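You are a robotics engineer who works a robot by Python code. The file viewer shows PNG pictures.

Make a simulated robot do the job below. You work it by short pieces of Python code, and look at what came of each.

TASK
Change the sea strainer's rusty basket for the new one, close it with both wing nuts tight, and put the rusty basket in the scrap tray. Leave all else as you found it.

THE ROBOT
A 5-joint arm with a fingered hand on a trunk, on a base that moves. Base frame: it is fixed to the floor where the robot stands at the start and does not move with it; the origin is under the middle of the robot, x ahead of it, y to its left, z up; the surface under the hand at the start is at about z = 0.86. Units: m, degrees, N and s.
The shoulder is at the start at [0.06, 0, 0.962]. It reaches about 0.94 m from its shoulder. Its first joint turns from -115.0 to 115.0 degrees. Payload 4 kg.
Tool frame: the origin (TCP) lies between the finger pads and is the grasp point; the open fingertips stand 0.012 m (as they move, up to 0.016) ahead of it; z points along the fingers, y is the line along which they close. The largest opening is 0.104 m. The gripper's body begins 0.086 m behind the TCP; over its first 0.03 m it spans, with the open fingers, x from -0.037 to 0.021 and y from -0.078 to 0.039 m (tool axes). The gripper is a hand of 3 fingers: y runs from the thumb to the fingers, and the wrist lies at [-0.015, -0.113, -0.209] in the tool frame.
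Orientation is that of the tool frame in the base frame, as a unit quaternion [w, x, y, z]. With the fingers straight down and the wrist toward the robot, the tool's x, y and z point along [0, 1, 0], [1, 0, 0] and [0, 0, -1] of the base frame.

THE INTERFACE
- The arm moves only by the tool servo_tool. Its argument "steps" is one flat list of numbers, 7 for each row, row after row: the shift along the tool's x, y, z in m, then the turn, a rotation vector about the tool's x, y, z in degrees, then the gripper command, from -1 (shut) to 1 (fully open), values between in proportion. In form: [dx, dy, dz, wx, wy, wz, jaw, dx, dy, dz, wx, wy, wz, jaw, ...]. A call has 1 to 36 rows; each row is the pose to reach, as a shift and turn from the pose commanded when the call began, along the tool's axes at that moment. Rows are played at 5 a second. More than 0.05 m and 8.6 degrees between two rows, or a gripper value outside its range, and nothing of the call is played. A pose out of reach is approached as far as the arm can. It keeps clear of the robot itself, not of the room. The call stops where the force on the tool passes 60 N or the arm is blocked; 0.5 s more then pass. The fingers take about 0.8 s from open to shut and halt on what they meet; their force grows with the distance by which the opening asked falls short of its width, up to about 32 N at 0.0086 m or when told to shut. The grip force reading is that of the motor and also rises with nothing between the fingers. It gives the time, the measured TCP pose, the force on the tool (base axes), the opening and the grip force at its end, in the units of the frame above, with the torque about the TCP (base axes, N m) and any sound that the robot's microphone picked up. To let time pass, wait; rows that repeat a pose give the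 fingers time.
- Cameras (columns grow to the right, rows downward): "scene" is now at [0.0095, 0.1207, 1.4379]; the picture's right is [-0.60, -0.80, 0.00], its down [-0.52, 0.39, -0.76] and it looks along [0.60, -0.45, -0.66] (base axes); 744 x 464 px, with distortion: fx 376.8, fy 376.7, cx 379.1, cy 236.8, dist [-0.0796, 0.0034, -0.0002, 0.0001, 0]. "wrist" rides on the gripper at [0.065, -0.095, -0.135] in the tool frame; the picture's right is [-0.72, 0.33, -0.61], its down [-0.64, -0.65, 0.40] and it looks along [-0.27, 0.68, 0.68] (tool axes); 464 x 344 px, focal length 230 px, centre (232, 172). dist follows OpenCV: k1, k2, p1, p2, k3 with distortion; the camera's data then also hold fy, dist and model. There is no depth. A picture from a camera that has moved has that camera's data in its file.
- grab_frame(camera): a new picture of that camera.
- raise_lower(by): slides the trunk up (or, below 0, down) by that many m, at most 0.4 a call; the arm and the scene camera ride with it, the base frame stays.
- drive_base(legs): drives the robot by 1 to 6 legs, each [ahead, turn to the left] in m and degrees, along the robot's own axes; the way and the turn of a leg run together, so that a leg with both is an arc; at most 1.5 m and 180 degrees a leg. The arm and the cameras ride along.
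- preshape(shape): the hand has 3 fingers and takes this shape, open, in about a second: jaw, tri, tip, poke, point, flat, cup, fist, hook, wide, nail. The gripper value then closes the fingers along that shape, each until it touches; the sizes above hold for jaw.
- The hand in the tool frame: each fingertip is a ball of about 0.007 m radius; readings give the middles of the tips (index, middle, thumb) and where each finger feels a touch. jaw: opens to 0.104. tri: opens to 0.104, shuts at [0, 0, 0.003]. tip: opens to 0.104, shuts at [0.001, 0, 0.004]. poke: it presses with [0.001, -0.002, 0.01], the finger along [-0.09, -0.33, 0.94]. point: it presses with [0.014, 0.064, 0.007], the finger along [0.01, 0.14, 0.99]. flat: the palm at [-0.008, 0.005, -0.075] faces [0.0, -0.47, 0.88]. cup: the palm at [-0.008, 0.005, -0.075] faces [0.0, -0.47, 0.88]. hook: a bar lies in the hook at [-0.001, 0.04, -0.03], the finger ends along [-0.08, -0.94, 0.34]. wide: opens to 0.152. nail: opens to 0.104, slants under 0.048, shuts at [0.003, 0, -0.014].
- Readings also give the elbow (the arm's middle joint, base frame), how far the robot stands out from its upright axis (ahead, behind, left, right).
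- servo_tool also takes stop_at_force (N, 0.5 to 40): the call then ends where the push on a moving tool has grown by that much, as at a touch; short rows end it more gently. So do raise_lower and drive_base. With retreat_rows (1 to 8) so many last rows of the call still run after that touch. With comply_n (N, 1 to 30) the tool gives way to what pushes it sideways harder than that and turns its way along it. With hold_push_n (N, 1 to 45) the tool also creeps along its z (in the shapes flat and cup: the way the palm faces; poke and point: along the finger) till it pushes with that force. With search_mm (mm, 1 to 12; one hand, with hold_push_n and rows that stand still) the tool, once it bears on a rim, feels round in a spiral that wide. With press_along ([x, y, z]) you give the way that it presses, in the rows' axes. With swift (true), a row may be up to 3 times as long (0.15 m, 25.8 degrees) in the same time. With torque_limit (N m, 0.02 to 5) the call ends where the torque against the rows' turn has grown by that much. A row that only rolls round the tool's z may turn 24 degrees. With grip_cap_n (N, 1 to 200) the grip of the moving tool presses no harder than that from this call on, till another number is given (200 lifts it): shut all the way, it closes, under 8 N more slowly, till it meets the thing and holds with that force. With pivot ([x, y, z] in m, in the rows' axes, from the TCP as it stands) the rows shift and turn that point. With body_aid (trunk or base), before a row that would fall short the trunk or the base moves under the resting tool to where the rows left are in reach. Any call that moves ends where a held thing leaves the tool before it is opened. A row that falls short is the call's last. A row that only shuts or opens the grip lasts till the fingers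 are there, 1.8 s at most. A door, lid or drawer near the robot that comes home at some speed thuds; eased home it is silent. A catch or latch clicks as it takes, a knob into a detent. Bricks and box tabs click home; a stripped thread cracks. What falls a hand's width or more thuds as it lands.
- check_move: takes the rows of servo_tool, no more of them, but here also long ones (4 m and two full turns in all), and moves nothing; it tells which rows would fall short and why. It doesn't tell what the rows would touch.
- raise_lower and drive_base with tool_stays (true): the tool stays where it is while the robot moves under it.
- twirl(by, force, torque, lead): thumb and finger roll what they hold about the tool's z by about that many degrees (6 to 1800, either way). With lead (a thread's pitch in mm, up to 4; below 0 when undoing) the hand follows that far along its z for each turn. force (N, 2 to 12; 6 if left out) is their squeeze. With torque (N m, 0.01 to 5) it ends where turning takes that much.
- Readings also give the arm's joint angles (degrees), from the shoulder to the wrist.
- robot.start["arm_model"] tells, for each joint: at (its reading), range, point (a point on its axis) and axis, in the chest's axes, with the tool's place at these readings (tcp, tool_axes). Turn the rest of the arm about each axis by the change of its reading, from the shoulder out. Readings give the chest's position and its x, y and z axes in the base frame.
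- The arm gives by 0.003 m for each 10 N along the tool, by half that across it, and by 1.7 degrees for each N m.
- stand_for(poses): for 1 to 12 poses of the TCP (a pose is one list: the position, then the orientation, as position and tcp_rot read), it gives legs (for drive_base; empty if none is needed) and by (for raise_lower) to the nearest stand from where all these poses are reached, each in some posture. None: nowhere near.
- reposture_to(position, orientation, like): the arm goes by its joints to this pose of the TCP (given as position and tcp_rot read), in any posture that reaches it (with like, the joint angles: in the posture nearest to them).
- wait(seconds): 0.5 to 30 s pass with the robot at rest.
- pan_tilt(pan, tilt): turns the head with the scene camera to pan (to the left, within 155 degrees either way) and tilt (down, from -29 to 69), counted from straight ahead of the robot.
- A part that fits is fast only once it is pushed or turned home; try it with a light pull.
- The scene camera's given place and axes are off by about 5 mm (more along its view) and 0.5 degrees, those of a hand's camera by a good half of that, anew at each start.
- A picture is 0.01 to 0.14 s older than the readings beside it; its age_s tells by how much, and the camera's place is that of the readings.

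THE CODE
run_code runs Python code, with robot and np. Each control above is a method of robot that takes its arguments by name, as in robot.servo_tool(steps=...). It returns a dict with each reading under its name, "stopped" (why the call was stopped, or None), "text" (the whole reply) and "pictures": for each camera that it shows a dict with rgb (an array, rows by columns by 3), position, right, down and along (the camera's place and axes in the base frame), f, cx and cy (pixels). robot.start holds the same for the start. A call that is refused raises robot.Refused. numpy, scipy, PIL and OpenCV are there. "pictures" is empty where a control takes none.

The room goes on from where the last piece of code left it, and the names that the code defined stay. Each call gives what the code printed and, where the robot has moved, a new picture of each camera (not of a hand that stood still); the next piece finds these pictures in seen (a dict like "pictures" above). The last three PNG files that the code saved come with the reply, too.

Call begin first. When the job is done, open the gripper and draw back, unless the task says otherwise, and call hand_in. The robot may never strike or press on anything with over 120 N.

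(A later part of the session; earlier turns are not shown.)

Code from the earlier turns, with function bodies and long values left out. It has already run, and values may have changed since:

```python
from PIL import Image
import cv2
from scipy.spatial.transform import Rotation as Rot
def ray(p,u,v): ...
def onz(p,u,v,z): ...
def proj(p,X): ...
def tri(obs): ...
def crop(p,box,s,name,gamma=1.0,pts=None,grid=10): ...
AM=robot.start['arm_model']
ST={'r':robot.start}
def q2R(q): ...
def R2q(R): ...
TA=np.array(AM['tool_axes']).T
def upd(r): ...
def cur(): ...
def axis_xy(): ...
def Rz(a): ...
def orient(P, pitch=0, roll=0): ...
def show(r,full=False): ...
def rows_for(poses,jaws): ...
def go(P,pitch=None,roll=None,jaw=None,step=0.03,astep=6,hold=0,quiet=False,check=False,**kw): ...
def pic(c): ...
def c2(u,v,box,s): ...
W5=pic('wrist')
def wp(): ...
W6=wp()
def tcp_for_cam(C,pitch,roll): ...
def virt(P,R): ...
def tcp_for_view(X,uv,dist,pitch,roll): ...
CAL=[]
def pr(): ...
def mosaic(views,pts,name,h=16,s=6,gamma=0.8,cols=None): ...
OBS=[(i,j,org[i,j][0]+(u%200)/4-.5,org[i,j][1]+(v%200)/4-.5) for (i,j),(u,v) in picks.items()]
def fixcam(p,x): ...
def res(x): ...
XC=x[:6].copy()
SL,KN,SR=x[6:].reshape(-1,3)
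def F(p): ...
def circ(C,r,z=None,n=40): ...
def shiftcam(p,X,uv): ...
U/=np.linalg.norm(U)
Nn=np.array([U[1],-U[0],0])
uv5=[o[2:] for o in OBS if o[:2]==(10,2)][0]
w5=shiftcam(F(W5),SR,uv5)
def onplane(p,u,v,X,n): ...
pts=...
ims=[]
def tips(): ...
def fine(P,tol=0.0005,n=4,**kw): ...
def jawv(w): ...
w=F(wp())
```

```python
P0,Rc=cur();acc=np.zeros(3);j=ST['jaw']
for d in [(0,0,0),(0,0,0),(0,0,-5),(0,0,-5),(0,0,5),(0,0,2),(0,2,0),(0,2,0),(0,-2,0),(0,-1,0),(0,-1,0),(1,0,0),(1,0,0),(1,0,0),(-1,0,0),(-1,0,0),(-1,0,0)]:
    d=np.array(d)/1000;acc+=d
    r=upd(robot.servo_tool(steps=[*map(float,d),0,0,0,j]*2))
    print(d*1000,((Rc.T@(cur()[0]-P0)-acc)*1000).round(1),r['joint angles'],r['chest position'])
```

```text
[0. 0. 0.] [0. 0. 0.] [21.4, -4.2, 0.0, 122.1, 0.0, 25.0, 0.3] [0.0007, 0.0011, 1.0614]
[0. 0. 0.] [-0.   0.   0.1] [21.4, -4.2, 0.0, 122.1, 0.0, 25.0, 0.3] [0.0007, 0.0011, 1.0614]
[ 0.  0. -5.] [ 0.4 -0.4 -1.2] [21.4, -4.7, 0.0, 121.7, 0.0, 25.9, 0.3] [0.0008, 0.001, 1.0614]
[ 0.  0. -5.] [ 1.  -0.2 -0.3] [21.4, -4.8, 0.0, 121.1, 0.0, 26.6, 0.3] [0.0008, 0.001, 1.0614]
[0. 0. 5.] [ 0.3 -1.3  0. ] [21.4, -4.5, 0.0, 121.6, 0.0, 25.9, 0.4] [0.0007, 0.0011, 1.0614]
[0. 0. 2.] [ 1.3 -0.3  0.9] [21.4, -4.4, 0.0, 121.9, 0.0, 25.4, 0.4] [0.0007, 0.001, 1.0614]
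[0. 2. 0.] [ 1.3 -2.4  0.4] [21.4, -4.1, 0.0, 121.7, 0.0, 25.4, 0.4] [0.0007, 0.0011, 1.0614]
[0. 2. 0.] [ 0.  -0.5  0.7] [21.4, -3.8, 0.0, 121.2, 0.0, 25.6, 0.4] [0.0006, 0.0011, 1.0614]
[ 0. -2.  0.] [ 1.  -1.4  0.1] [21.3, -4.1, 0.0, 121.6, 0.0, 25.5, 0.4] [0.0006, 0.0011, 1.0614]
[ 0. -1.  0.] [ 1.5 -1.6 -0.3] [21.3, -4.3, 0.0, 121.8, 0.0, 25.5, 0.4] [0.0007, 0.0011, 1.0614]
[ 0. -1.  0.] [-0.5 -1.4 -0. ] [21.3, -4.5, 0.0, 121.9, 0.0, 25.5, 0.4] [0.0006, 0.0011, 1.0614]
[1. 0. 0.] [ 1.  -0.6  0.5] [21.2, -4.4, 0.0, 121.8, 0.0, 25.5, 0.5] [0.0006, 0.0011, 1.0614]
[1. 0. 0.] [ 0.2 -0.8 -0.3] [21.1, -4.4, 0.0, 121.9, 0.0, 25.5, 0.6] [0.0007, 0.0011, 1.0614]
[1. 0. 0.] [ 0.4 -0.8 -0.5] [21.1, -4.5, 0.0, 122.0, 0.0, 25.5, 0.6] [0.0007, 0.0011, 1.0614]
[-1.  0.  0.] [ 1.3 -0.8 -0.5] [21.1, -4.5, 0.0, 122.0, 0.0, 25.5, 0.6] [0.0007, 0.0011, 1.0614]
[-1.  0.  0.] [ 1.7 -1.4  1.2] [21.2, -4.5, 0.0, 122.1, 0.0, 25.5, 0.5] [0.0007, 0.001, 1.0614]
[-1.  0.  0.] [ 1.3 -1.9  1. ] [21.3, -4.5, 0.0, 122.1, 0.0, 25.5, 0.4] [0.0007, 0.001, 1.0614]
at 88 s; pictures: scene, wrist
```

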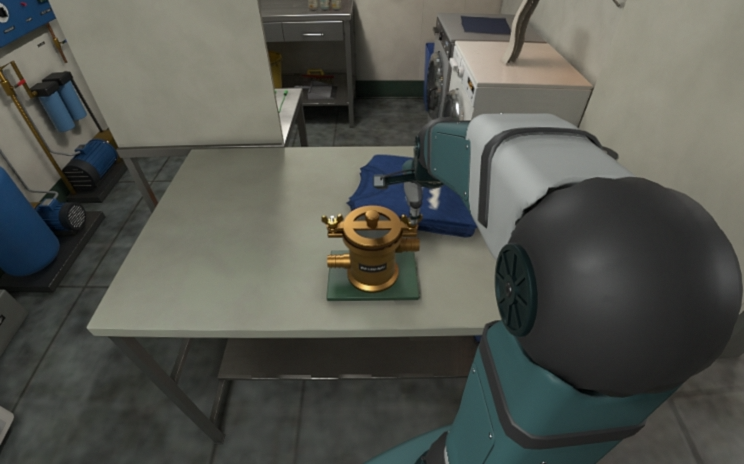

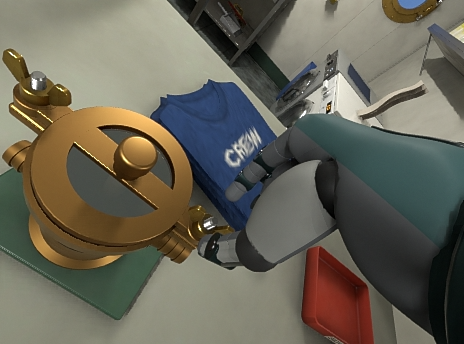

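```python
def FK(r):
    q=np.array(r['joint angles'])-AM['at'];P=np.array(AM['tcp'],float);R=TA.copy()
    for i in (6,5,3,1,0):
        a=np.array(AM['axis'][i]);a=a/np.linalg.norm(a);M=Rot.from_rotvec(a*np.radians(q[i])).as_matrix();c=np.array(AM['point'][i])
        P=c+M@(P-c);R=M@R
    C=np.array(r['chest axes']).T
    return np.array(r['chest position'])+C@P,C@R
LOG=[]
def meas():
    r=ST['r'];P,R=cur()
    return P,R
def upd(r,target=None):
    ST['r']=r;LOG.append(r);P,R=cur()
    ST['prev']=ST.get('cmd')
    bad=r.get('stopped') or any('out of reach' in k for k in r)
    if target is None or bad: ST['cmd']=(P,R)
    else:
        g=0.25 if np.linalg.norm(r['ft_force'])<2.5 else 0.0
        if np.linalg.norm(P-target[0])>0.004 and g>0: g=1
        dR=Rot.from_matrix(target[1].T@R).as_rotvec()
        ST['cmd']=(target[0]+g*(P-target[0]),target[1]@Rot.from_rotvec(g*dR).as_matrix())
    if target is None or bad: ST['pitch'],ST['roll']=[0. if abs(a)<0.8 else a for a in pr()]
    return r
def keep(r):
    ST['r']=r;LOG.append(r);return r
def rows_for(poses,jaws):
    P0,Rc=ST['cmd']; out=[]
    for (P,R),j in zip(poses,jaws):
        out+=list(Rc.T@(P-P0))+list(np.degrees(Rot.from_matrix(Rc.T@R).as_rotvec()))+[j]
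    return [float(x) for x in out]
def show(r,full=False):
    ks=['clock','position','ft_force','torque','grip_width','gripper_force']
    print('stopped:',r.get('stopped'),*[f'{k}={r.get(k)}' for k in ks])
    ex={k:v for k,v in r.items() if k not in robot.start and not k.startswith('joints allow')}
    if ex: print('   ',ex)
    if full: print(r['text'])
def play(poses,jaws=None,**kw):
    jaws=jaws or [ST['jaw']]*len(poses)
    while poses:
        ch,poses=poses[:36],poses[36:];jj,jaws=jaws[:36],jaws[36:]
        r=robot.servo_tool(steps=rows_for(ch,jj),**kw)
        free=any(k in kw for k in('hold_push_n','comply_n'))
        upd(r,None if free else ch[-1]); ST['jaw']=jj[-1]
        if r.get('stopped') or any('out of reach' in k for k in r): break
    return r
def go(P,pitch=None,roll=None,jaw=None,step=0.03,astep=5,hold=0,quiet=False,check=False,**kw):
    P=np.array(P,float);P0,Rc=ST['cmd']
    p0,r0=ST['pitch'],ST['roll']
    p1=p0 if pitch is None else pitch; r1=r0 if roll is None else roll
    j=ST['jaw'] if jaw is None else jaw
    ang=np.degrees(Rot.from_matrix(Rc.T@orient(P,p1,r1)).magnitude())
    n=int(max(1,np.ceil(np.linalg.norm(P-P0)/step),np.ceil(max(ang,abs(p1-p0),abs(r1-r0))/astep)))
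    poses=[]
    for i in range(1,n+1):
        t=i/n;Q=P0+(P-P0)*t
        poses.append((Q,orient(Q,p0+(p1-p0)*t,r0+(r1-r0)*t)))
    poses+=[poses[-1]]*hold
    if check:
        print(robot.check_move(steps=rows_for(poses[:36],[j]*36))['text']); return
    ST.update(pitch=p1,roll=r1)
    r=play(poses,[j]*len(poses),**kw)
    if not quiet or r.get('stopped') or any('out of reach' in k for k in r): show(r)
    return r
def grip(j,n=2,**kw):
    r=robot.servo_tool(steps=[0,0,0,0,0,0,float(j)]*n,**kw);ST['jaw']=j
    if r.get('stopped') or 'hold_push_n' in kw or 'comply_n' in kw: upd(r)
    else: keep(r)
    show(r);return r
def at(X,z,d=(0,0)): return np.array([X[0]+d[0],X[1]+d[1],z])
upd(ST['r'])
ST['cmd']=(P0+Rc@(acc+np.array([0.9,-1.1,0.1])/1000),Rc)
print(FK(ST['r'])[0],ST['cmd'][0])
r=go(at(SR,1.0385),step=0.005,hold=2,stop_at_force=5)
r=grip(-1,n=6,grip_cap_n=6); print(r['fingertips'],tips())
w=F(wp()); crop(w,(150,150,290,290),7,'a.png',0.8,pts=np.vstack([circ(SR,.003),tips()]))
```

```text
[ 0.4905 -0.1503  1.062 ] [ 0.4905 -0.1518  1.0631]
stopped: None clock=89.6 position=[0.4909, -0.1516, 1.0386] ft_force=[0.1, -0.1, 0.4] torque=[0.01, -0.04, -0.01] grip_width=0.035 gripper_force=0.0
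    {'mean force': [-0.24, 0.06, -0.01]}
stopped: None clock=92.2 position=[0.4908, -0.1513, 1.0384] ft_force=[0.2, 1.2, 0.0] torque=[-0.01, -0.04, 0.0] grip_width=0.015 gripper_force=5.6
    {'mean force': [-0.06, 0.64, 0.05], 'touch': [[-0.0002, 0.0112, 0.0032], None, [-0.001, -0.0079, 0.0025]]}
[[0.0004, 0.0153, 0.0044], [-0.0088, -0.0034, -0.0576], [0.0008, -0.0133, 0.0028]] [[ 0.5052 -0.1565  1.034 ]
 [ 0.4844 -0.1582  1.096 ]
 [ 0.4787 -0.1457  1.0356]]
at 92 s; pictures: scene, wrist, a.png
```

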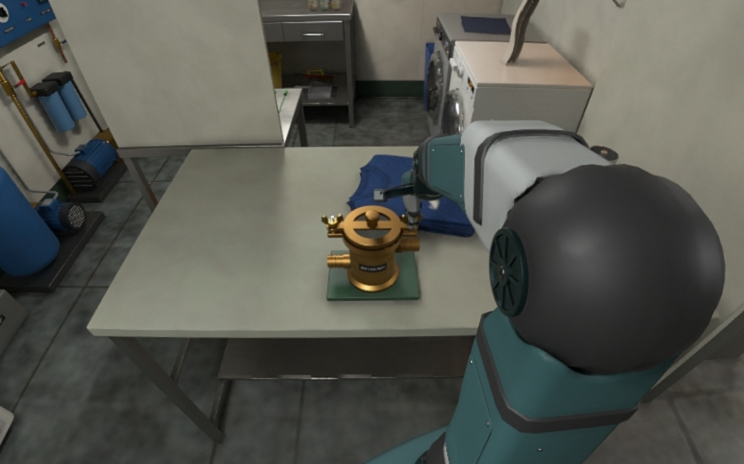

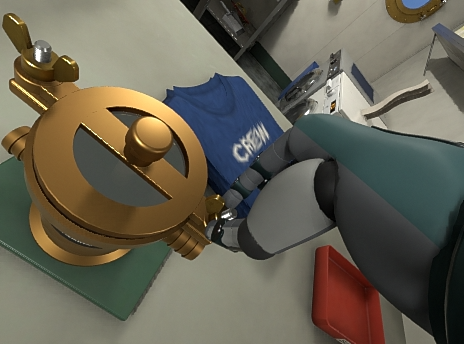

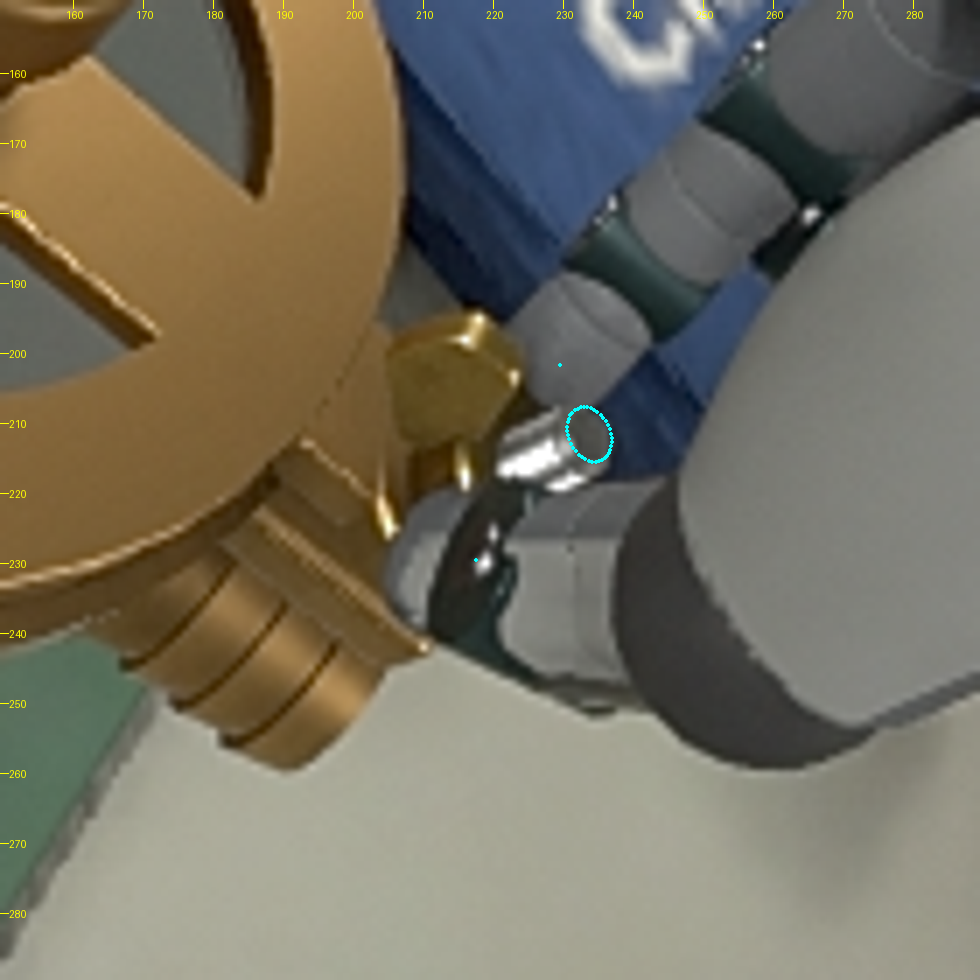

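```python
r=grip(-1,n=2,grip_cap_n=200)
r=robot.twirl(by=-40,force=12); upd(r); print(r['text'])
w=F(wp()); crop(w,(150,150,290,290),7,'a.png',0.8,pts=np.vstack([circ(SR,.003),tips()]))
```

```text
stopped: None clock=93.1 position=[0.491, -0.1488, 1.0382] ft_force=[2.0, 7.3, 1.4] torque=[0.01, 0.0, 0.05] grip_width=0.0137 gripper_force=31.9
    {'mean force': [1.03, 4.23, 0.06], 'touch': [[-0.0002, 0.0092, 0.0033], None, [0.0006, -0.0073, 0.0022]]}
clock: 98.0
position: [0.4905, -0.1522, 1.0426]
tcp_rot: [0.001, 0.826, 0.564, 0.001]
ft_force: [0.1, -0.1, 6.9]
torque: [0.04, 0.05, 0.04]
grip_width: 0.0237
gripper_force: 0.0
shape: tip
fingertips: [[0.0018, 0.0177, 0.0035], [-0.0078, -0.0031, -0.0512], [0.0005, -0.007, 0.0007]]
touch: [-, -, [0.0007, -0.0079, 0.0064]]
joint angles: [21.3, -2.9, 0.0, 124.2, 0.0, 21.6, 0.0]
elbow: [0.079, -0.0087, 1.4032]
trunk travel left (down, up): [-0.575, 0.415]
robot x, y, heading: [0.002, -0.0003, 0.1]
stands out: [0.537, 0.286, 0.326, 0.326]
chest position: [-0.0, -0.0001, 1.0618]
chest axes: [[1.0, 0.0, 0.0004], [0.0, 1.0, -0.0002], [-0.0004, 0.0002, 1.0]]
head pan, tilt: [-25.0, 45.0]
fingers rolled: -28.0
strokes: 2
stopped: it turns too hard, or the strokes slip, at about 0.11 N m
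at 98 s; pictures: scene, wrist, a.png
```

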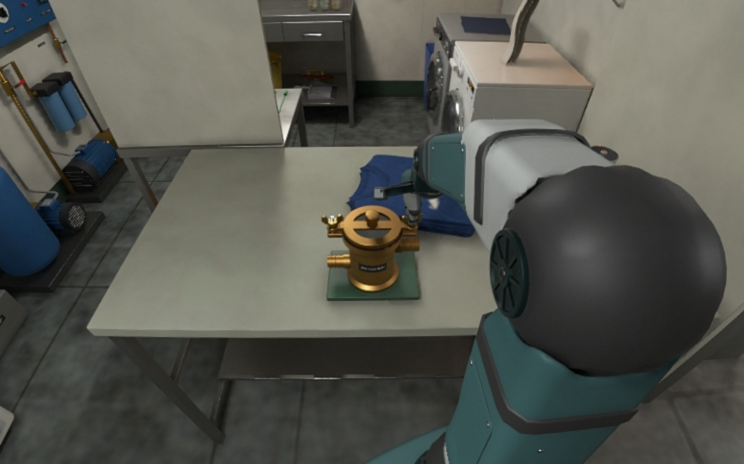

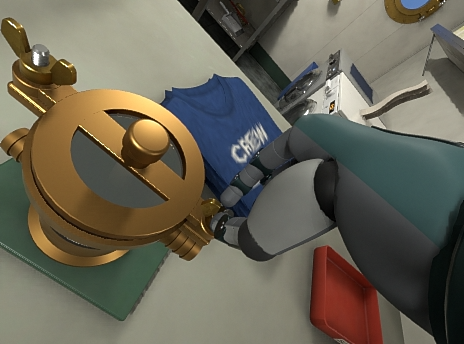

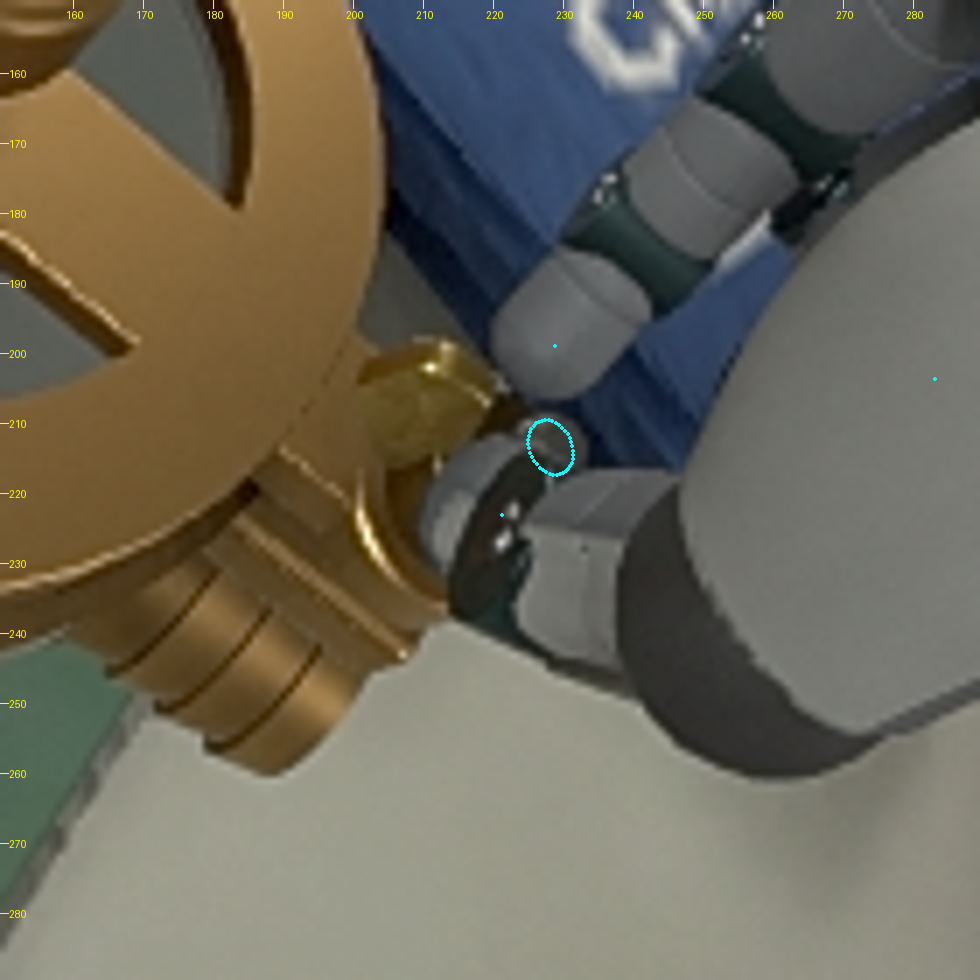

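```python
ST['jaw']=jawv(0.03)
r=go(at(SR,1.065),step=0.008)
r=go(at(SR,1.075),jaw=1,hold=3);print(r['fingertips'])
a=np.radians(72);ew=np.array([np.cos(a),np.sin(a),0]);nw=np.array([-ew[1],ew[0],0])
for uv in [(200,315),(235,218),(285,205),(445,310),(490,500),(440,580),(380,555),(830,770),(1015,755),(1040,640),(905,550),(770,655)]:
    X=onplane(w5,*c2(*uv,(10,30),8),SR+nw*0.002,nw);print(uv,((X-SR)@ew).round(4),X[2].round(4))
def nutpts(S,ang,z0=1.0265):
    a=np.radians(ang);e=np.array([np.cos(a),np.sin(a),0]);out=[circ(S,.003,n=12),circ(S,.0095,z0+.01,n=20)]
    pl=np.array([(.009,.003),(.0215,.011),(.0225,.019),(.020,.023),(.013,.0225),(.009,.011)])
    t=np.linspace(0,5,21);pl=np.stack([np.interp(t,range(6),pl[:,k]) for k in(0,1)],1)
    for sg in(1,-1): out.append(np.array([at(S,z0+h)+sg*e*rr for rr,h in pl]))
    return np.vstack(out)
def look(S,name='a.png',pts=None,h=50,s=9,gamma=0.8,w=None):
    w=w or F(wp());u,v=np.round(proj(w,S)[0]).astype(int)
    crop(w,(u-h,v-h,u+h,v+h),s,name,gamma,pts=pts);return w
w=look(SR,pts=nutpts(SR,72))
```

```text
stopped: None clock=99.3 position=[0.4919, -0.1498, 1.0604] ft_force=[0.0, -0.7, 0.8] torque=[-0.02, -0.01, 0.04] grip_width=0.0296 gripper_force=0.1
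stopped: None clock=100.2 position=[0.4911, -0.1534, 1.0758] ft_force=[-0.1, 0.7, -0.5] torque=[0.01, -0.01, 0.02] grip_width=0.0988 gripper_force=0.0
    {'mean force': [0.29, 0.1, -0.12]}
[[-0.0002, 0.0576, 0.0023], [-0.0074, -0.0031, -0.0474], [0.0001, -0.0587, 0.0022]]
(200, 315) 0.0218 1.0395
(235, 218) 0.0205 1.0474
(285, 205) 0.0185 1.0501
(445, 310) 0.0113 1.0491
(490, 500) 0.0077 1.0372
(440, 580) 0.0094 1.0283
(380, 555) 0.0125 1.0279
(830, 770) -0.0133 1.0289
(1015, 755) -0.0222 1.0391
(1040, 640) -0.0202 1.0495
(905, 550) -0.012 1.0505
(770, 655) -0.0078 1.0365
at 100 s; pictures: scene, wrist, a.png
```

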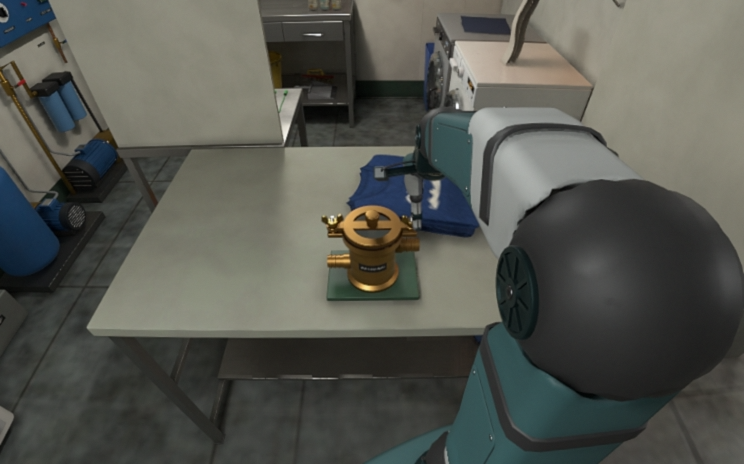

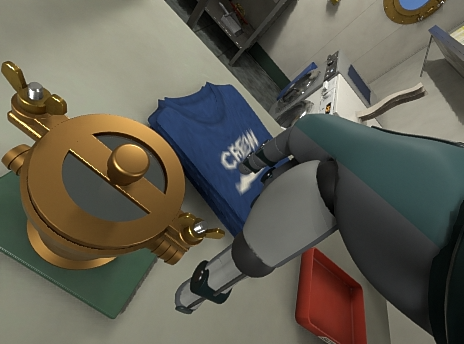

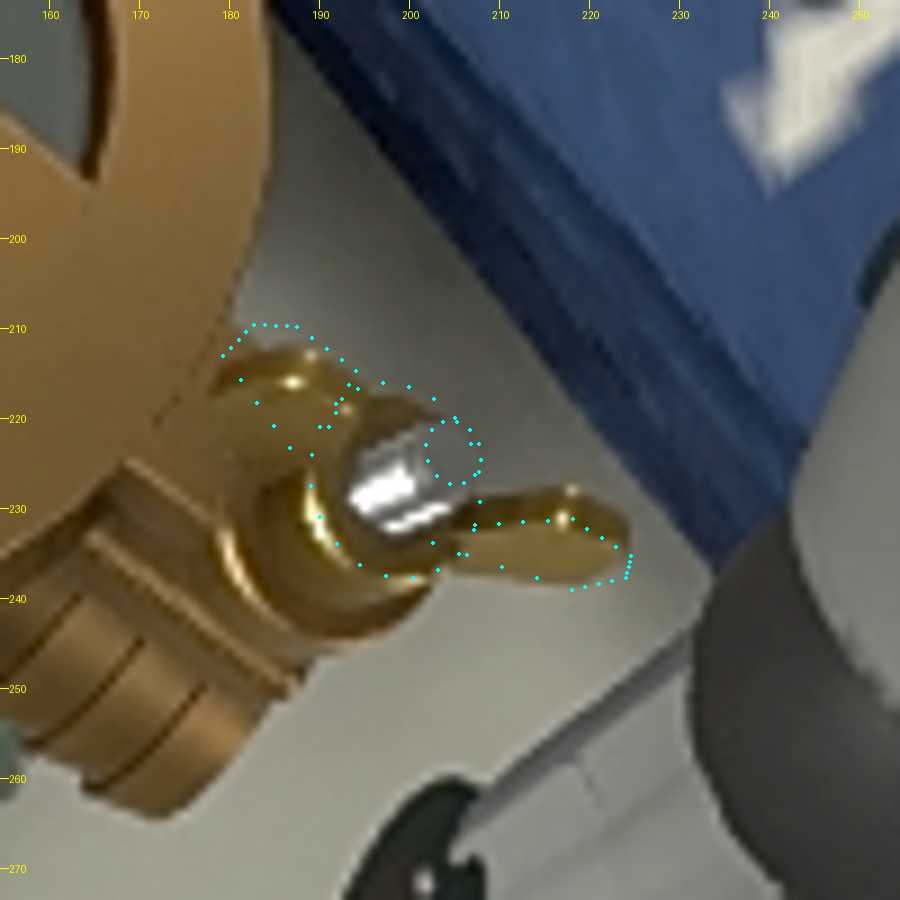

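```python
def nutpts(S,ang,z0=1.0265):
    a=np.radians(ang);e=np.array([np.cos(a),np.sin(a),0]);out=[circ(S,.003,n=12),circ(S,.0095,z0+.01,n=20)]
    pl=np.array([(.0094,.002),(.013,.002),(.022,.013),(.020,.023),(.012,.0235),(.008,.010)])
    t=np.linspace(0,5,21);pl=np.stack([np.interp(t,range(6),pl[:,k]) for k in(0,1)],1)
    for sg in(1,-1): out.append(np.array([at(S,z0+h)+sg*e*rr for rr,h in pl]))
    return np.vstack(out)
IDX=np.array([-0.0002,0.0578,0.0027]);THB=np.array([0.0002,-0.0584,0.0022])
def tcp_for(X,t,pitch=0,roll=0):
    P=np.array(X,float)
    for i in range(10): P=np.array(X)-orient(P,pitch,roll)@t
    return P
def ring(S,a,z,R=0.0185): return at(S,z,(R*np.cos(np.radians(a)),R*np.sin(np.radians(a))))
def arc(S,a0,a1,z0,z1=None,R=0.0185,da=15,tip=IDX,hold=0,**kw):
    z1=z0 if z1 is None else z1
    n=int(np.ceil(abs(a1-a0)/da));poses=[]
    for i in range(1,n+1):
        t=i/n;P=tcp_for(ring(S,a0+(a1-a0)*t,z0+(z1-z0)*t,R),tip);poses.append((P,orient(P)))
    return play(poses+[poses[-1]]*hold,**kw)
def rep(S,k=0):
    r=ST['r'];P,R=cur();T=tips()[k]-S;f=np.array(r.get('mean force',r['ft_force']))
    s=f"tip ang {np.degrees(np.arctan2(T[1],T[0])):.0f} R {np.hypot(*T[:2])*1000:.1f} z {tips()[k][2]:.4f} F {f.round(1)} tip_t {r['fingertips'][k]}"
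    t=r.get('touch',[None]*3)[k]
    if t is not None:
        C=P+R@t-S;s+=f" | touch ang {np.degrees(np.arctan2(C[1],C[0])):.0f} r {np.hypot(*C[:2])*1000:.1f} z {C[2]+S[2]:.4f} Tq {-(C[0]*f[1]-C[1]*f[0]):.3f}"
    print(s,r.get('stopped') or '',{k:v for k,v in r.items() if 'sound' in k or 'heard' in k} or '')
r=go(tcp_for(ring(SR,25,1.065),IDX),quiet=True)
r=go(tcp_for(ring(SR,25,1.042),IDX),step=0.006,stop_at_force=4,hold=2);rep(SR)
a=25
for i in range(8):
    r=arc(SR,a,a+10,1.042,da=5,hold=2,stop_at_force=20);a+=10;rep(SR)
    if r['stopped'] or np.linalg.norm(r['ft_force'])>25:break
w=look(SR,pts=nutpts(SR,72))
```

```text
stopped: None clock=102.5 position=[0.4534, -0.1253, 1.0464] ft_force=[0.1, -0.4, -0.4] torque=[0.01, 0.0, 0.04] grip_width=0.0988 gripper_force=0.0
    {'mean force': [0.17, 0.3, 0.11]}
tip ang 23 R 17.9 z 1.0438 F [0.2 0.3 0.1] tip_t [-0.0002, 0.0576, 0.0023]  
tip ang 33 R 17.0 z 1.0418 F [0.2 0.2 0.2] tip_t [-0.0002, 0.0576, 0.0023]  
tip ang 44 R 18.5 z 1.0421 F [0.5 0.1 0.1] tip_t [0.0003, 0.0588, 0.0025] | touch ang 72 r 15.8 z 1.0489 Tq 0.007  
tip ang 47 R 19.1 z 1.0427 F [ 1.1 -0.4 -0.2] tip_t [0.0003, 0.0588, 0.0025] | touch ang 68 r 17.0 z 1.0492 Tq 0.020  
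tip ang 90 R 20.9 z 1.0388 F [ 3.1 -0.4  0.7] tip_t [0.0008, 0.0479, 0.0055] | touch ang 108 r 19.7 z 1.0404 Tq 0.055  
tip ang 95 R 23.5 z 1.0407 F [2.1 0.4 0.1] tip_t [0.001, 0.0475, 0.005] | touch ang 103 r 19.8 z 1.0416 Tq 0.043  
tip ang 112 R 23.6 z 1.0386 F [1.3 1.  0.4] tip_t [-0.0007, 0.0475, 0.0051] | touch ang 120 r 20.0 z 1.0376 Tq 0.033  
tip ang 114 R 26.7 z 1.0408 F [0.4 2.4 0.4] tip_t [0.0013, 0.0481, 0.0032] | touch ang 118 r 20.8 z 1.0392 Tq 0.030  
tip ang 121 R 28.1 z 1.0412 F [0.8 2.7 0.1] tip_t [0.0003, 0.0477, 0.004] | touch ang 123 r 21.4 z 1.0410 Tq 0.047
at 113 s; pictures: scene, wrist, a.png
```

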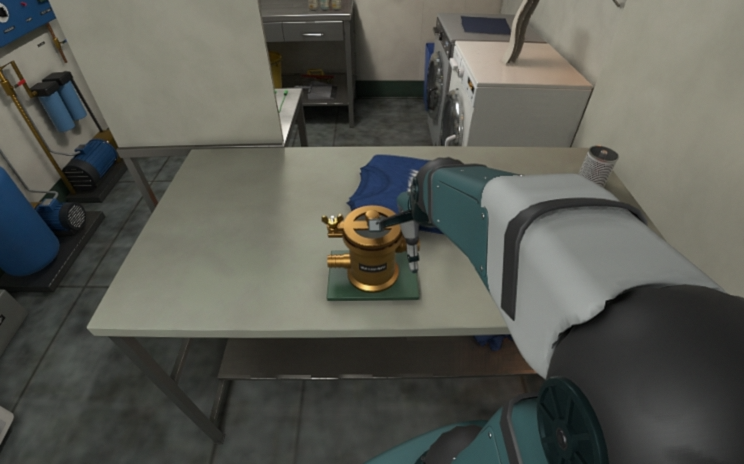

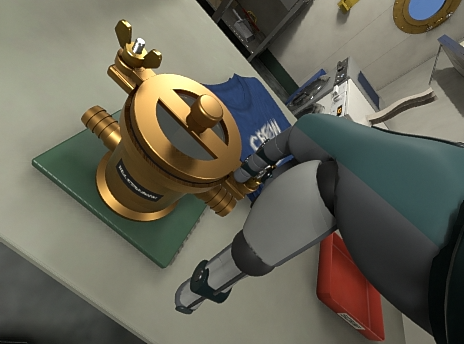

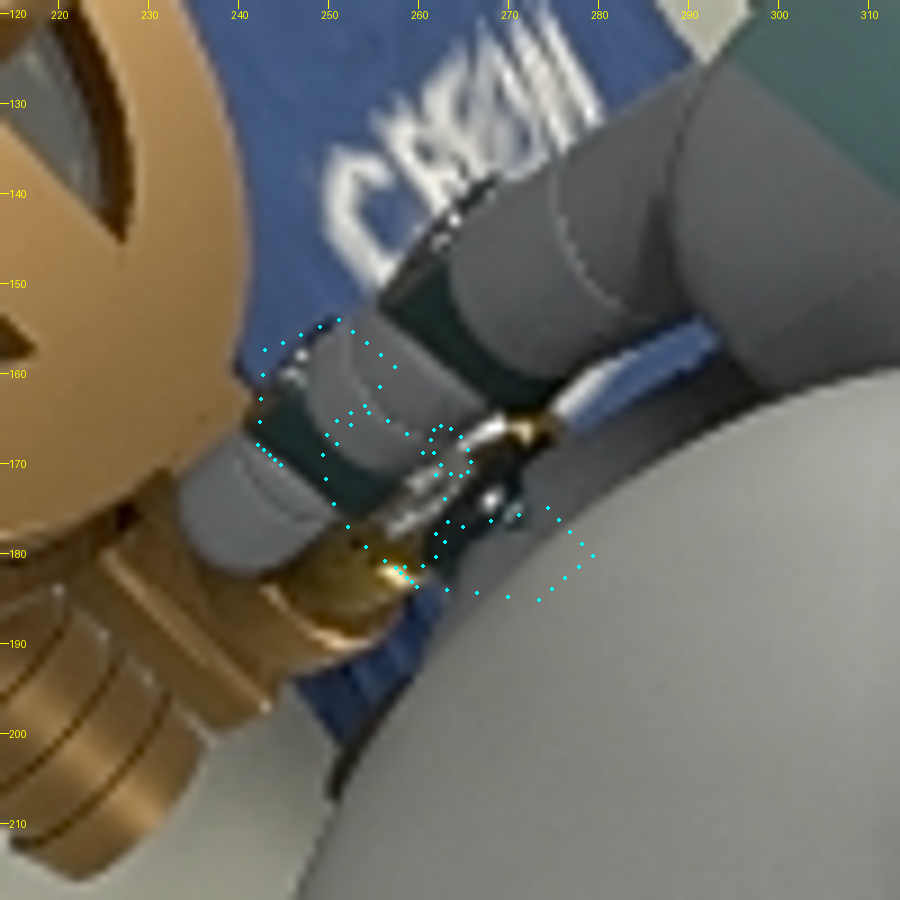

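```python
print(ST['r']['text'])
r=go(ST['cmd'][0]+[0,0,0.03],step=0.008);print(r['fingertips'])
r=go(at(SR,1.075),hold=2);print(r['fingertips'])
w=look(SR,pts=nutpts(SR,150))
```

```text
clock: 112.5
position: [0.4313, -0.1123, 1.0453]
tcp_rot: [0.001, 0.814, 0.581, -0.003]
ft_force: [0.3, 2.5, 0.6]
mean force: [0.85, 2.71, 0.12]
torque: [0.01, 0.01, 0.14]
grip_width: 0.0888
gripper_force: 0.1
shape: tip
fingertips: [[0.0003, 0.0477, 0.004], [-0.0074, -0.0031, -0.0474], [0.0006, -0.059, 0.0016]]
touch: [[-0.0047, 0.0523, 0.0042], -, -]
joint angles: [19.2, -14.8, 0.0, 134.8, 0.0, 23.1, -0.4]
elbow: [0.0135, 0.0177, 1.3981]
joints allow a turn about the tool's z of: [0.0, 0.0]
trunk travel left (down, up): [-0.575, 0.415]
robot x, y, heading: [0.002, -0.0003, 0.1]
stands out: [0.49, 0.286, 0.326, 0.326]
chest position: [0.0008, -0.0005, 1.0615]
chest axes: [[1.0, 0.0, 0.0], [0.0, 1.0, -0.0004], [0.0, 0.0004, 1.0]]
head pan, tilt: [-25.0, 45.0]
stopped: None clock=115.8 position=[0.4304, -0.1147, 1.0741] ft_force=[-0.5, 0.0, 0.8] torque=[0.01, 0.0, 0.03] grip_width=0.0951 gripper_force=0.0
[[-0.0005, 0.0551, 0.0039], [-0.0074, -0.0031, -0.0474], [0.0006, -0.059, 0.0016]]
stopped: None clock=116.9 position=[0.4907, -0.1499, 1.0757] ft_force=[0.4, -0.2, 0.1] torque=[0.01, -0.02, -0.02] grip_width=0.0951 gripper_force=0.1
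    {'mean force': [0.34, -0.11, 0.45]}
[[-0.0003, 0.0546, 0.0043], [-0.0074, -0.0031, -0.0474], [0.0006, -0.059, 0.0016]]
at 117 s; pictures: scene, wrist, a.png
```

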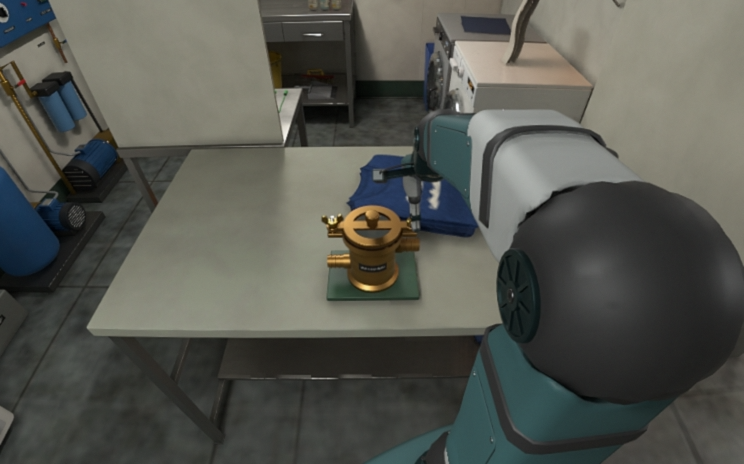

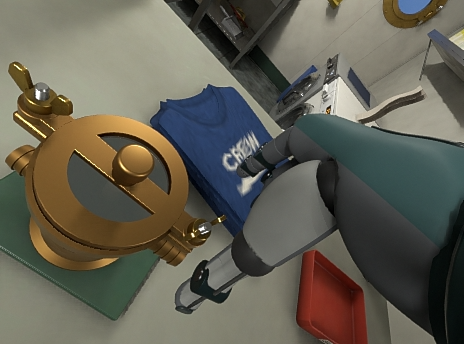

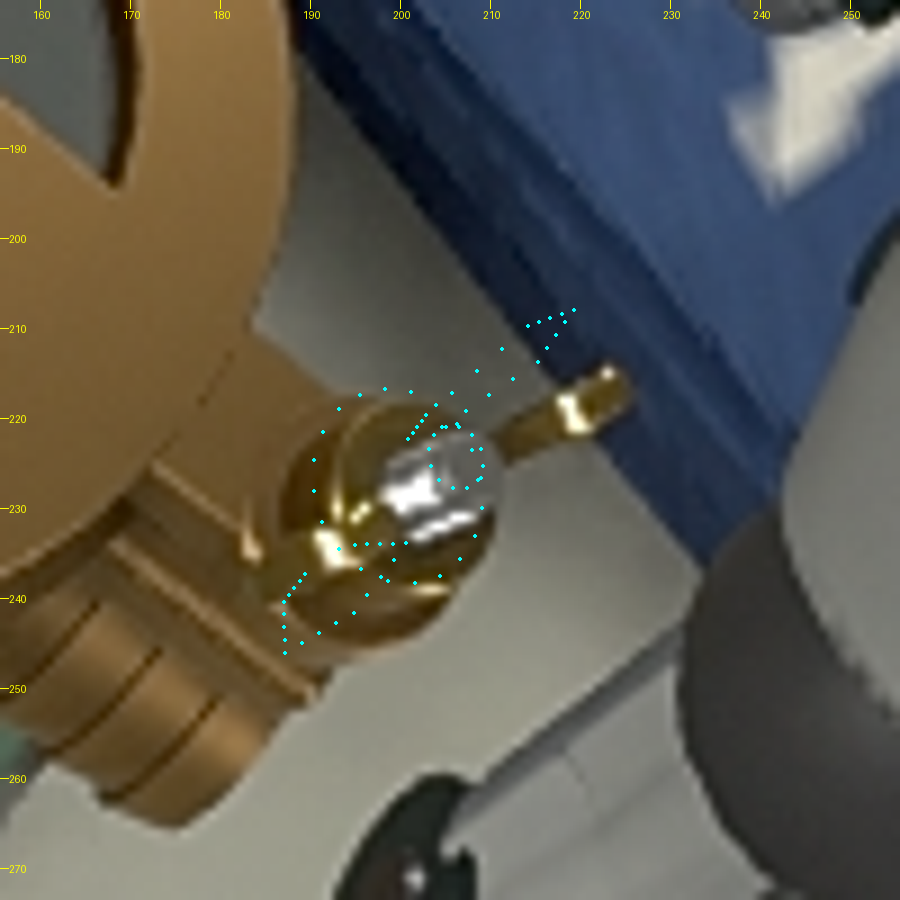

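```python
from matplotlib.path import Path as MPath
```

```text
Traceback (most recent call last):
  File "code23", line 2, in <module>
    from matplotlib.path import Path as MPath
ModuleNotFoundError: No module named 'matplotlib'
at 117 s; pictures: none, as the robot has not moved
```

```python
WPL=np.array([(.0094,.002),(.013,.002),(.022,.013),(.020,.023),(.012,.0235),(.008,.010)])
def nutmask(p,S,ang,z0,box,s=4):
    m=np.zeros(((box[3]-box[1])*s,(box[2]-box[0])*s),np.uint8)
    a=np.radians(ang);e=np.array([np.cos(a),np.sin(a),0]);n=np.array([-e[1],e[0],0])
    parts=[np.vstack([circ(S,.0102,z0,16),circ(S,.0095,z0+.01,16)])]
    for sg in(1,-1): parts.append(np.array([at(S,z0+h)+sg*e*rr+t*n for rr,h in WPL for t in(-.0018,.0018)]))
    for X in parts:
        uv=((proj(p,X)-box[:2]+.5)*s-.5)
        cv2.fillConvexPoly(m,cv2.convexHull((uv*16).astype(np.int32)),1,shift=4)
    return m
def nutcol(p,box,s=4):
    im=np.array(Image.fromarray(p['rgb']).crop(tuple(box)).resize(((box[2]-box[0])*s,(box[3]-box[1])*s),Image.BICUBIC))
    hsv=cv2.cvtColor(im.astype(np.float32)/255,cv2.COLOR_RGB2HSV)
    return ((hsv[...,0]>41)&(hsv[...,0]<62)&(hsv[...,1]>0.38)).astype(np.float32)*2-1
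def fitnut(p,S,z0,dz=0.0,angs=None,h=45,dxy=True):
    u,v=np.round(proj(p,at(S,z0+.012))[0]).astype(int);box=np.array([u-h,v-h,u+h,v+h]);c=nutcol(p,box)+0.35
    def sc(a,z):
        m=nutmask(p,S,a,z,box).astype(np.float32);k=12
        t=cv2.matchTemplate(c,m[k:-k,k:-k],cv2.TM_CCORR);i=np.unravel_index(t.argmax(),t.shape)
        return t.max()/16,(np.array(i[::-1])-k)/4
    angs=np.arange(0,180,6) if angs is None else angs
    b=max((sc(a,z0)[0],a) for a in angs)
    b=max((sc(a,z0)[0],a) for a in np.arange(b[1]-5,b[1]+5.1,1))
    return b[1]%180,round(float(b[0])),sc(b[1],z0)[1]
print(fitnut(w,SR,1.0265),fitnut(w,SL,1.0265))
for c in CAL[:4]: print(fitnut(F(c),SR,1.0265),fitnut(F(c),SL,1.0265))
```

```text
(np.float64(129.0), -92, array([2.  , 1.25])) (np.float64(71.0), 91, array([2.  , 0.75]))
(np.float64(75.0), -197, array([1.5, 2.5])) (np.float64(71.0), -182, array([-0.25,  0.5 ]))
(np.float64(73.0), -239, array([0., 0.])) (np.float64(72.0), -3, array([ 0.25, -1.5 ]))
(np.float64(126.0), -625, array([3.  , 0.75])) (np.float64(71.0), -21, array([2.25, 0.  ]))
(np.float64(74.0), -55, array([1.25, 1.  ])) (np.float64(72.0), 135, array([ 1. , -0.5]))
at 117 s; pictures: none, as the robot has not moved
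```

```python
for p in [w,F(CAL[0]),w5]:
    hsv=cv2.cvtColor(cv2.GaussianBlur(p['rgb'],(0,0),0.6).astype(np.float32)/255,cv2.COLOR_RGB2HSV)
    m=(hsv[...,1]>0.35)&(hsv[...,0]<70)&(hsv[...,0]>20)
    print(np.histogram(hsv[...,0][m],bins=np.arange(26,58,2))[0])
hsv=cv2.cvtColor(w['rgb'].astype(np.float32)/255,cv2.COLOR_RGB2HSV)
v=np.clip((hsv[...,0]-30)/20,0,1)*(hsv[...,1]>0.3)*(hsv[...,0]<70)
Image.fromarray((v*255).astype(np.uint8)).crop((0,40,260,290)).resize((1040,1000),Image.NEAREST).save('a.png')
```

```text
[   68   240   443  3344 12870  1895  1400  1073   487   225   120    31    23     8    19]
[   65   148   349  3107 14874  1420  1671  1060   408   183   175    44    24    11    12]
[  77  211  317 1446 7401 2022 1545 1468 1333  426  236  129   86   35   28]
at 117 s; pictures: a.png
```

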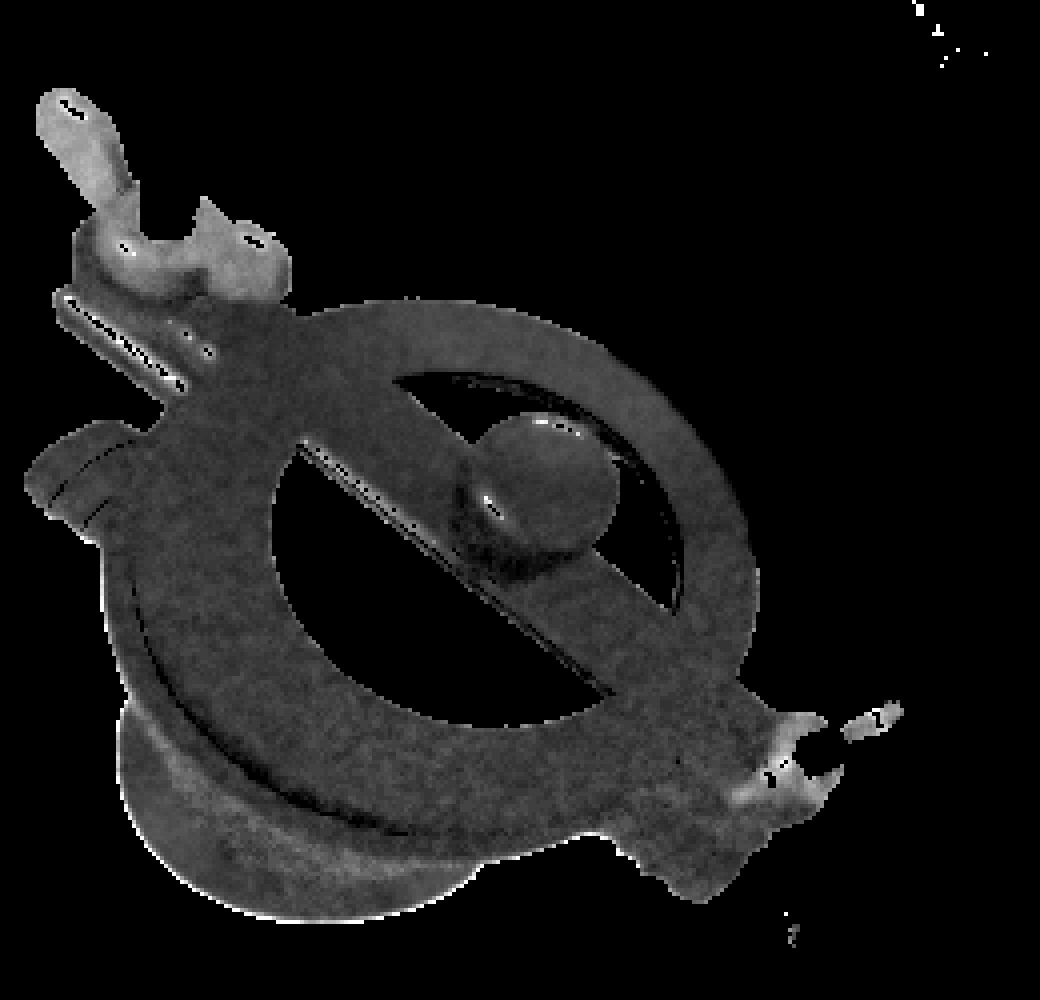

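```python
def nutcol(p,box,s=4):
    im=np.array(Image.fromarray(p['rgb']).crop(tuple(box)).resize(((box[2]-box[0])*s,(box[3]-box[1])*s),Image.BICUBIC))
    hsv=cv2.cvtColor(im.astype(np.float32)/255,cv2.COLOR_RGB2HSV)
    return ((hsv[...,0]>38)&(hsv[...,0]<62)&(hsv[...,1]>0.33)).astype(np.float32)*2-1
print(fitnut(w,SR,1.0265),fitnut(w,SL,1.0265))
r=go(at(SR,1.10),quiet=True)
r=keep(robot.preshape(shape='point'));ST['jaw']=1.;print(r['fingertips'])
PT=np.array(r['fingertips'][0])
r=go(tcp_for(ring(SR,70,1.068),PT),quiet=True)
r=go(tcp_for(ring(SR,70,1.0425),PT),step=0.006,stop_at_force=4,hold=2,quiet=True);rep(SR)
a=70
for i in range(8):
    r=arc(SR,a,a+25,1.0425,da=12.5,tip=PT,hold=2,stop_at_force=15);a+=25;rep(SR)
    if r['stopped'] or np.linalg.norm(r['ft_force'])>15:break
```

```text
(np.float64(129.0), 245, array([1.75, 1.25])) (np.float64(72.0), 1177, array([2.5 , 0.75]))
[[0.0141, 0.0668, -0.0022], [-0.0096, -0.0071, -0.0547], [0.0187, 0.0327, -0.0264]]
tip ang 86 R 18.6 z 1.0414 F [-0.2 -0.2 -0.1] tip_t [0.0136, 0.0619, 0.0]  
tip ang 104 R 20.1 z 1.0400 F [0.8 0.3 0.1] tip_t [0.0137, 0.063, 0.0] | touch ang 124 r 19.3 z 1.0481 Tq 0.015  
tip ang 124 R 21.5 z 1.0402 F [1.4 1.  0.6] tip_t [0.0137, 0.063, 0.0] | touch ang 137 r 19.9 z 1.0404 Tq 0.033  
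tip ang 147 R 24.2 z 1.0410 F [0.9 1.1 1.3] tip_t [0.0138, 0.0619, -0.0003] | touch ang 160 r 21.8 z 1.0380 Tq 0.030  
tip ang 164 R 23.4 z 1.0407 F [-0.2  1.8  0.4] tip_t [0.014, 0.0608, 0.0004] | touch ang 179 r 16.8 z 1.0437 Tq 0.031  
tip ang -165 R 22.7 z 1.0417 F [-0.5  2.  -0.1] tip_t [0.0137, 0.0633, -0.0004] | touch ang -145 r 20.5 z 1.0421 Tq 0.040  
tip ang -149 R 22.7 z 1.0406 F [-1.   1.8  0.1] tip_t [0.0124, 0.0626, -0.0001] | touch ang -128 r 21.8 z 1.0433 Tq 0.041  
tip ang -134 R 21.7 z 1.0401 F [-1.2  0.9  0. ] tip_t [0.0133, 0.061, -0.0002] | touch ang -116 r 24.2 z 1.0424 Tq 0.035  
tip ang -110 R 18.7 z 1.0393 F [-3.   0.4  0.2] tip_t [0.0125, 0.0625, 0.0002] | touch ang -88 r 15.1 z 1.0426 Tq 0.045
at 133 s; pictures: scene, wrist
```

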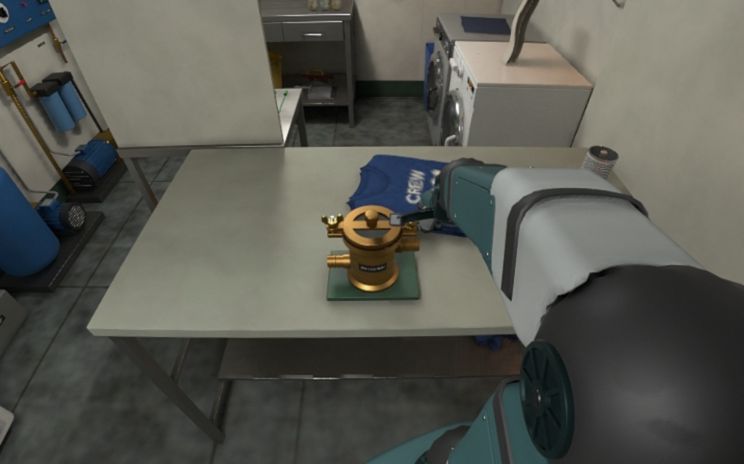

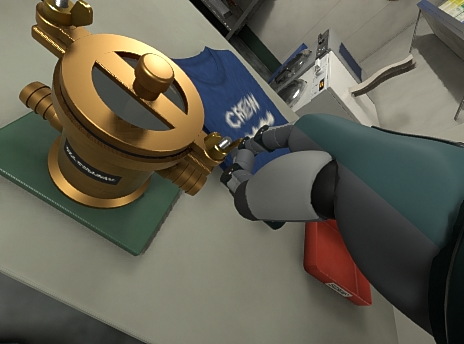

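```python
PT=np.array([0.0135,0.0625,0.0])
a=250;z=1.042
for i in range(4):
    r=arc(SR,a,a+180,z,z+0.0007,da=15,tip=PT,hold=1,R=0.018);a+=180;z+=0.0007;rep(SR)
    if r['stopped'] or np.linalg.norm(r['ft_force'])>10:break
def lift_and_view(S,z0,name='a.png',uv=(140,110),d=0.13,ang=None):
    r=go(ST['cmd'][0]+[0,0,0.035],step=0.012,quiet=True)
    P=tcp_for_view(at(S,z0+0.015),uv,d,0,0);print(P)
    return P
r=arc(SR,a,a-12,z,tip=PT,R=0.018)
P=lift_and_view(SR,1.03)
```

```text
tip ang 68 R 19.2 z 1.0420 F [ 2.5 -1.2  0.6] tip_t [0.015, 0.0619, 0.0004] | touch ang 89 r 16.2 z 1.0512 Tq 0.041  
tip ang -113 R 19.4 z 1.0404 F [-3.3  0.7 -0.3] tip_t [0.0128, 0.0618, 0.0015] | touch ang -92 r 15.0 z 1.0432 Tq 0.050  
tip ang 71 R 19.0 z 1.0433 F [ 2.6 -0.2 -0.2] tip_t [0.0152, 0.0619, -0.0002] | touch ang 93 r 16.5 z 1.0513 Tq 0.043  
tip ang -116 R 17.4 z 1.0436 F [-4.4  0.8 -1.1] tip_t [0.0131, 0.062, 0.0] | touch ang -89 r 14.8 z 1.0466 Tq 0.065  
[ 0.4525 -0.2309  1.0041]
at 148 s; pictures: scene, wrist
```

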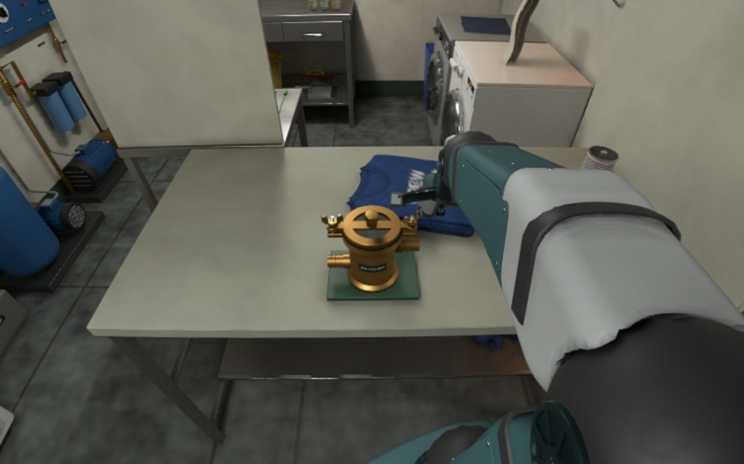

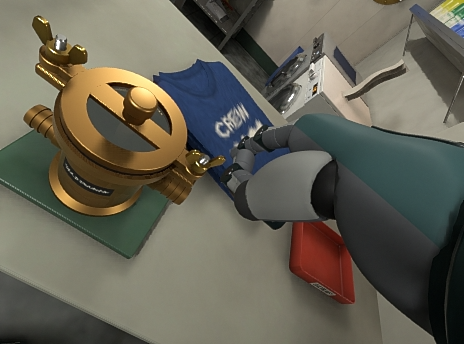

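```python
VR=np.array([0.445,-0.24,1.005])
r=go(at(VR,1.08),quiet=True);r=go(VR,step=0.015,hold=2,quiet=True)
w=F(wp());print(fitnut(w,SR,1.03,h=70))
an=fitnut(w,SR,1.03,h=70)[0]
look(SR,pts=nutpts(SR,an,1.030),h=70,s=7,w=w)
```

```text
(np.float64(97.0), 2945, array([-0.5 , -0.25]))
at 152 s; pictures: scene, wrist, a.png
```

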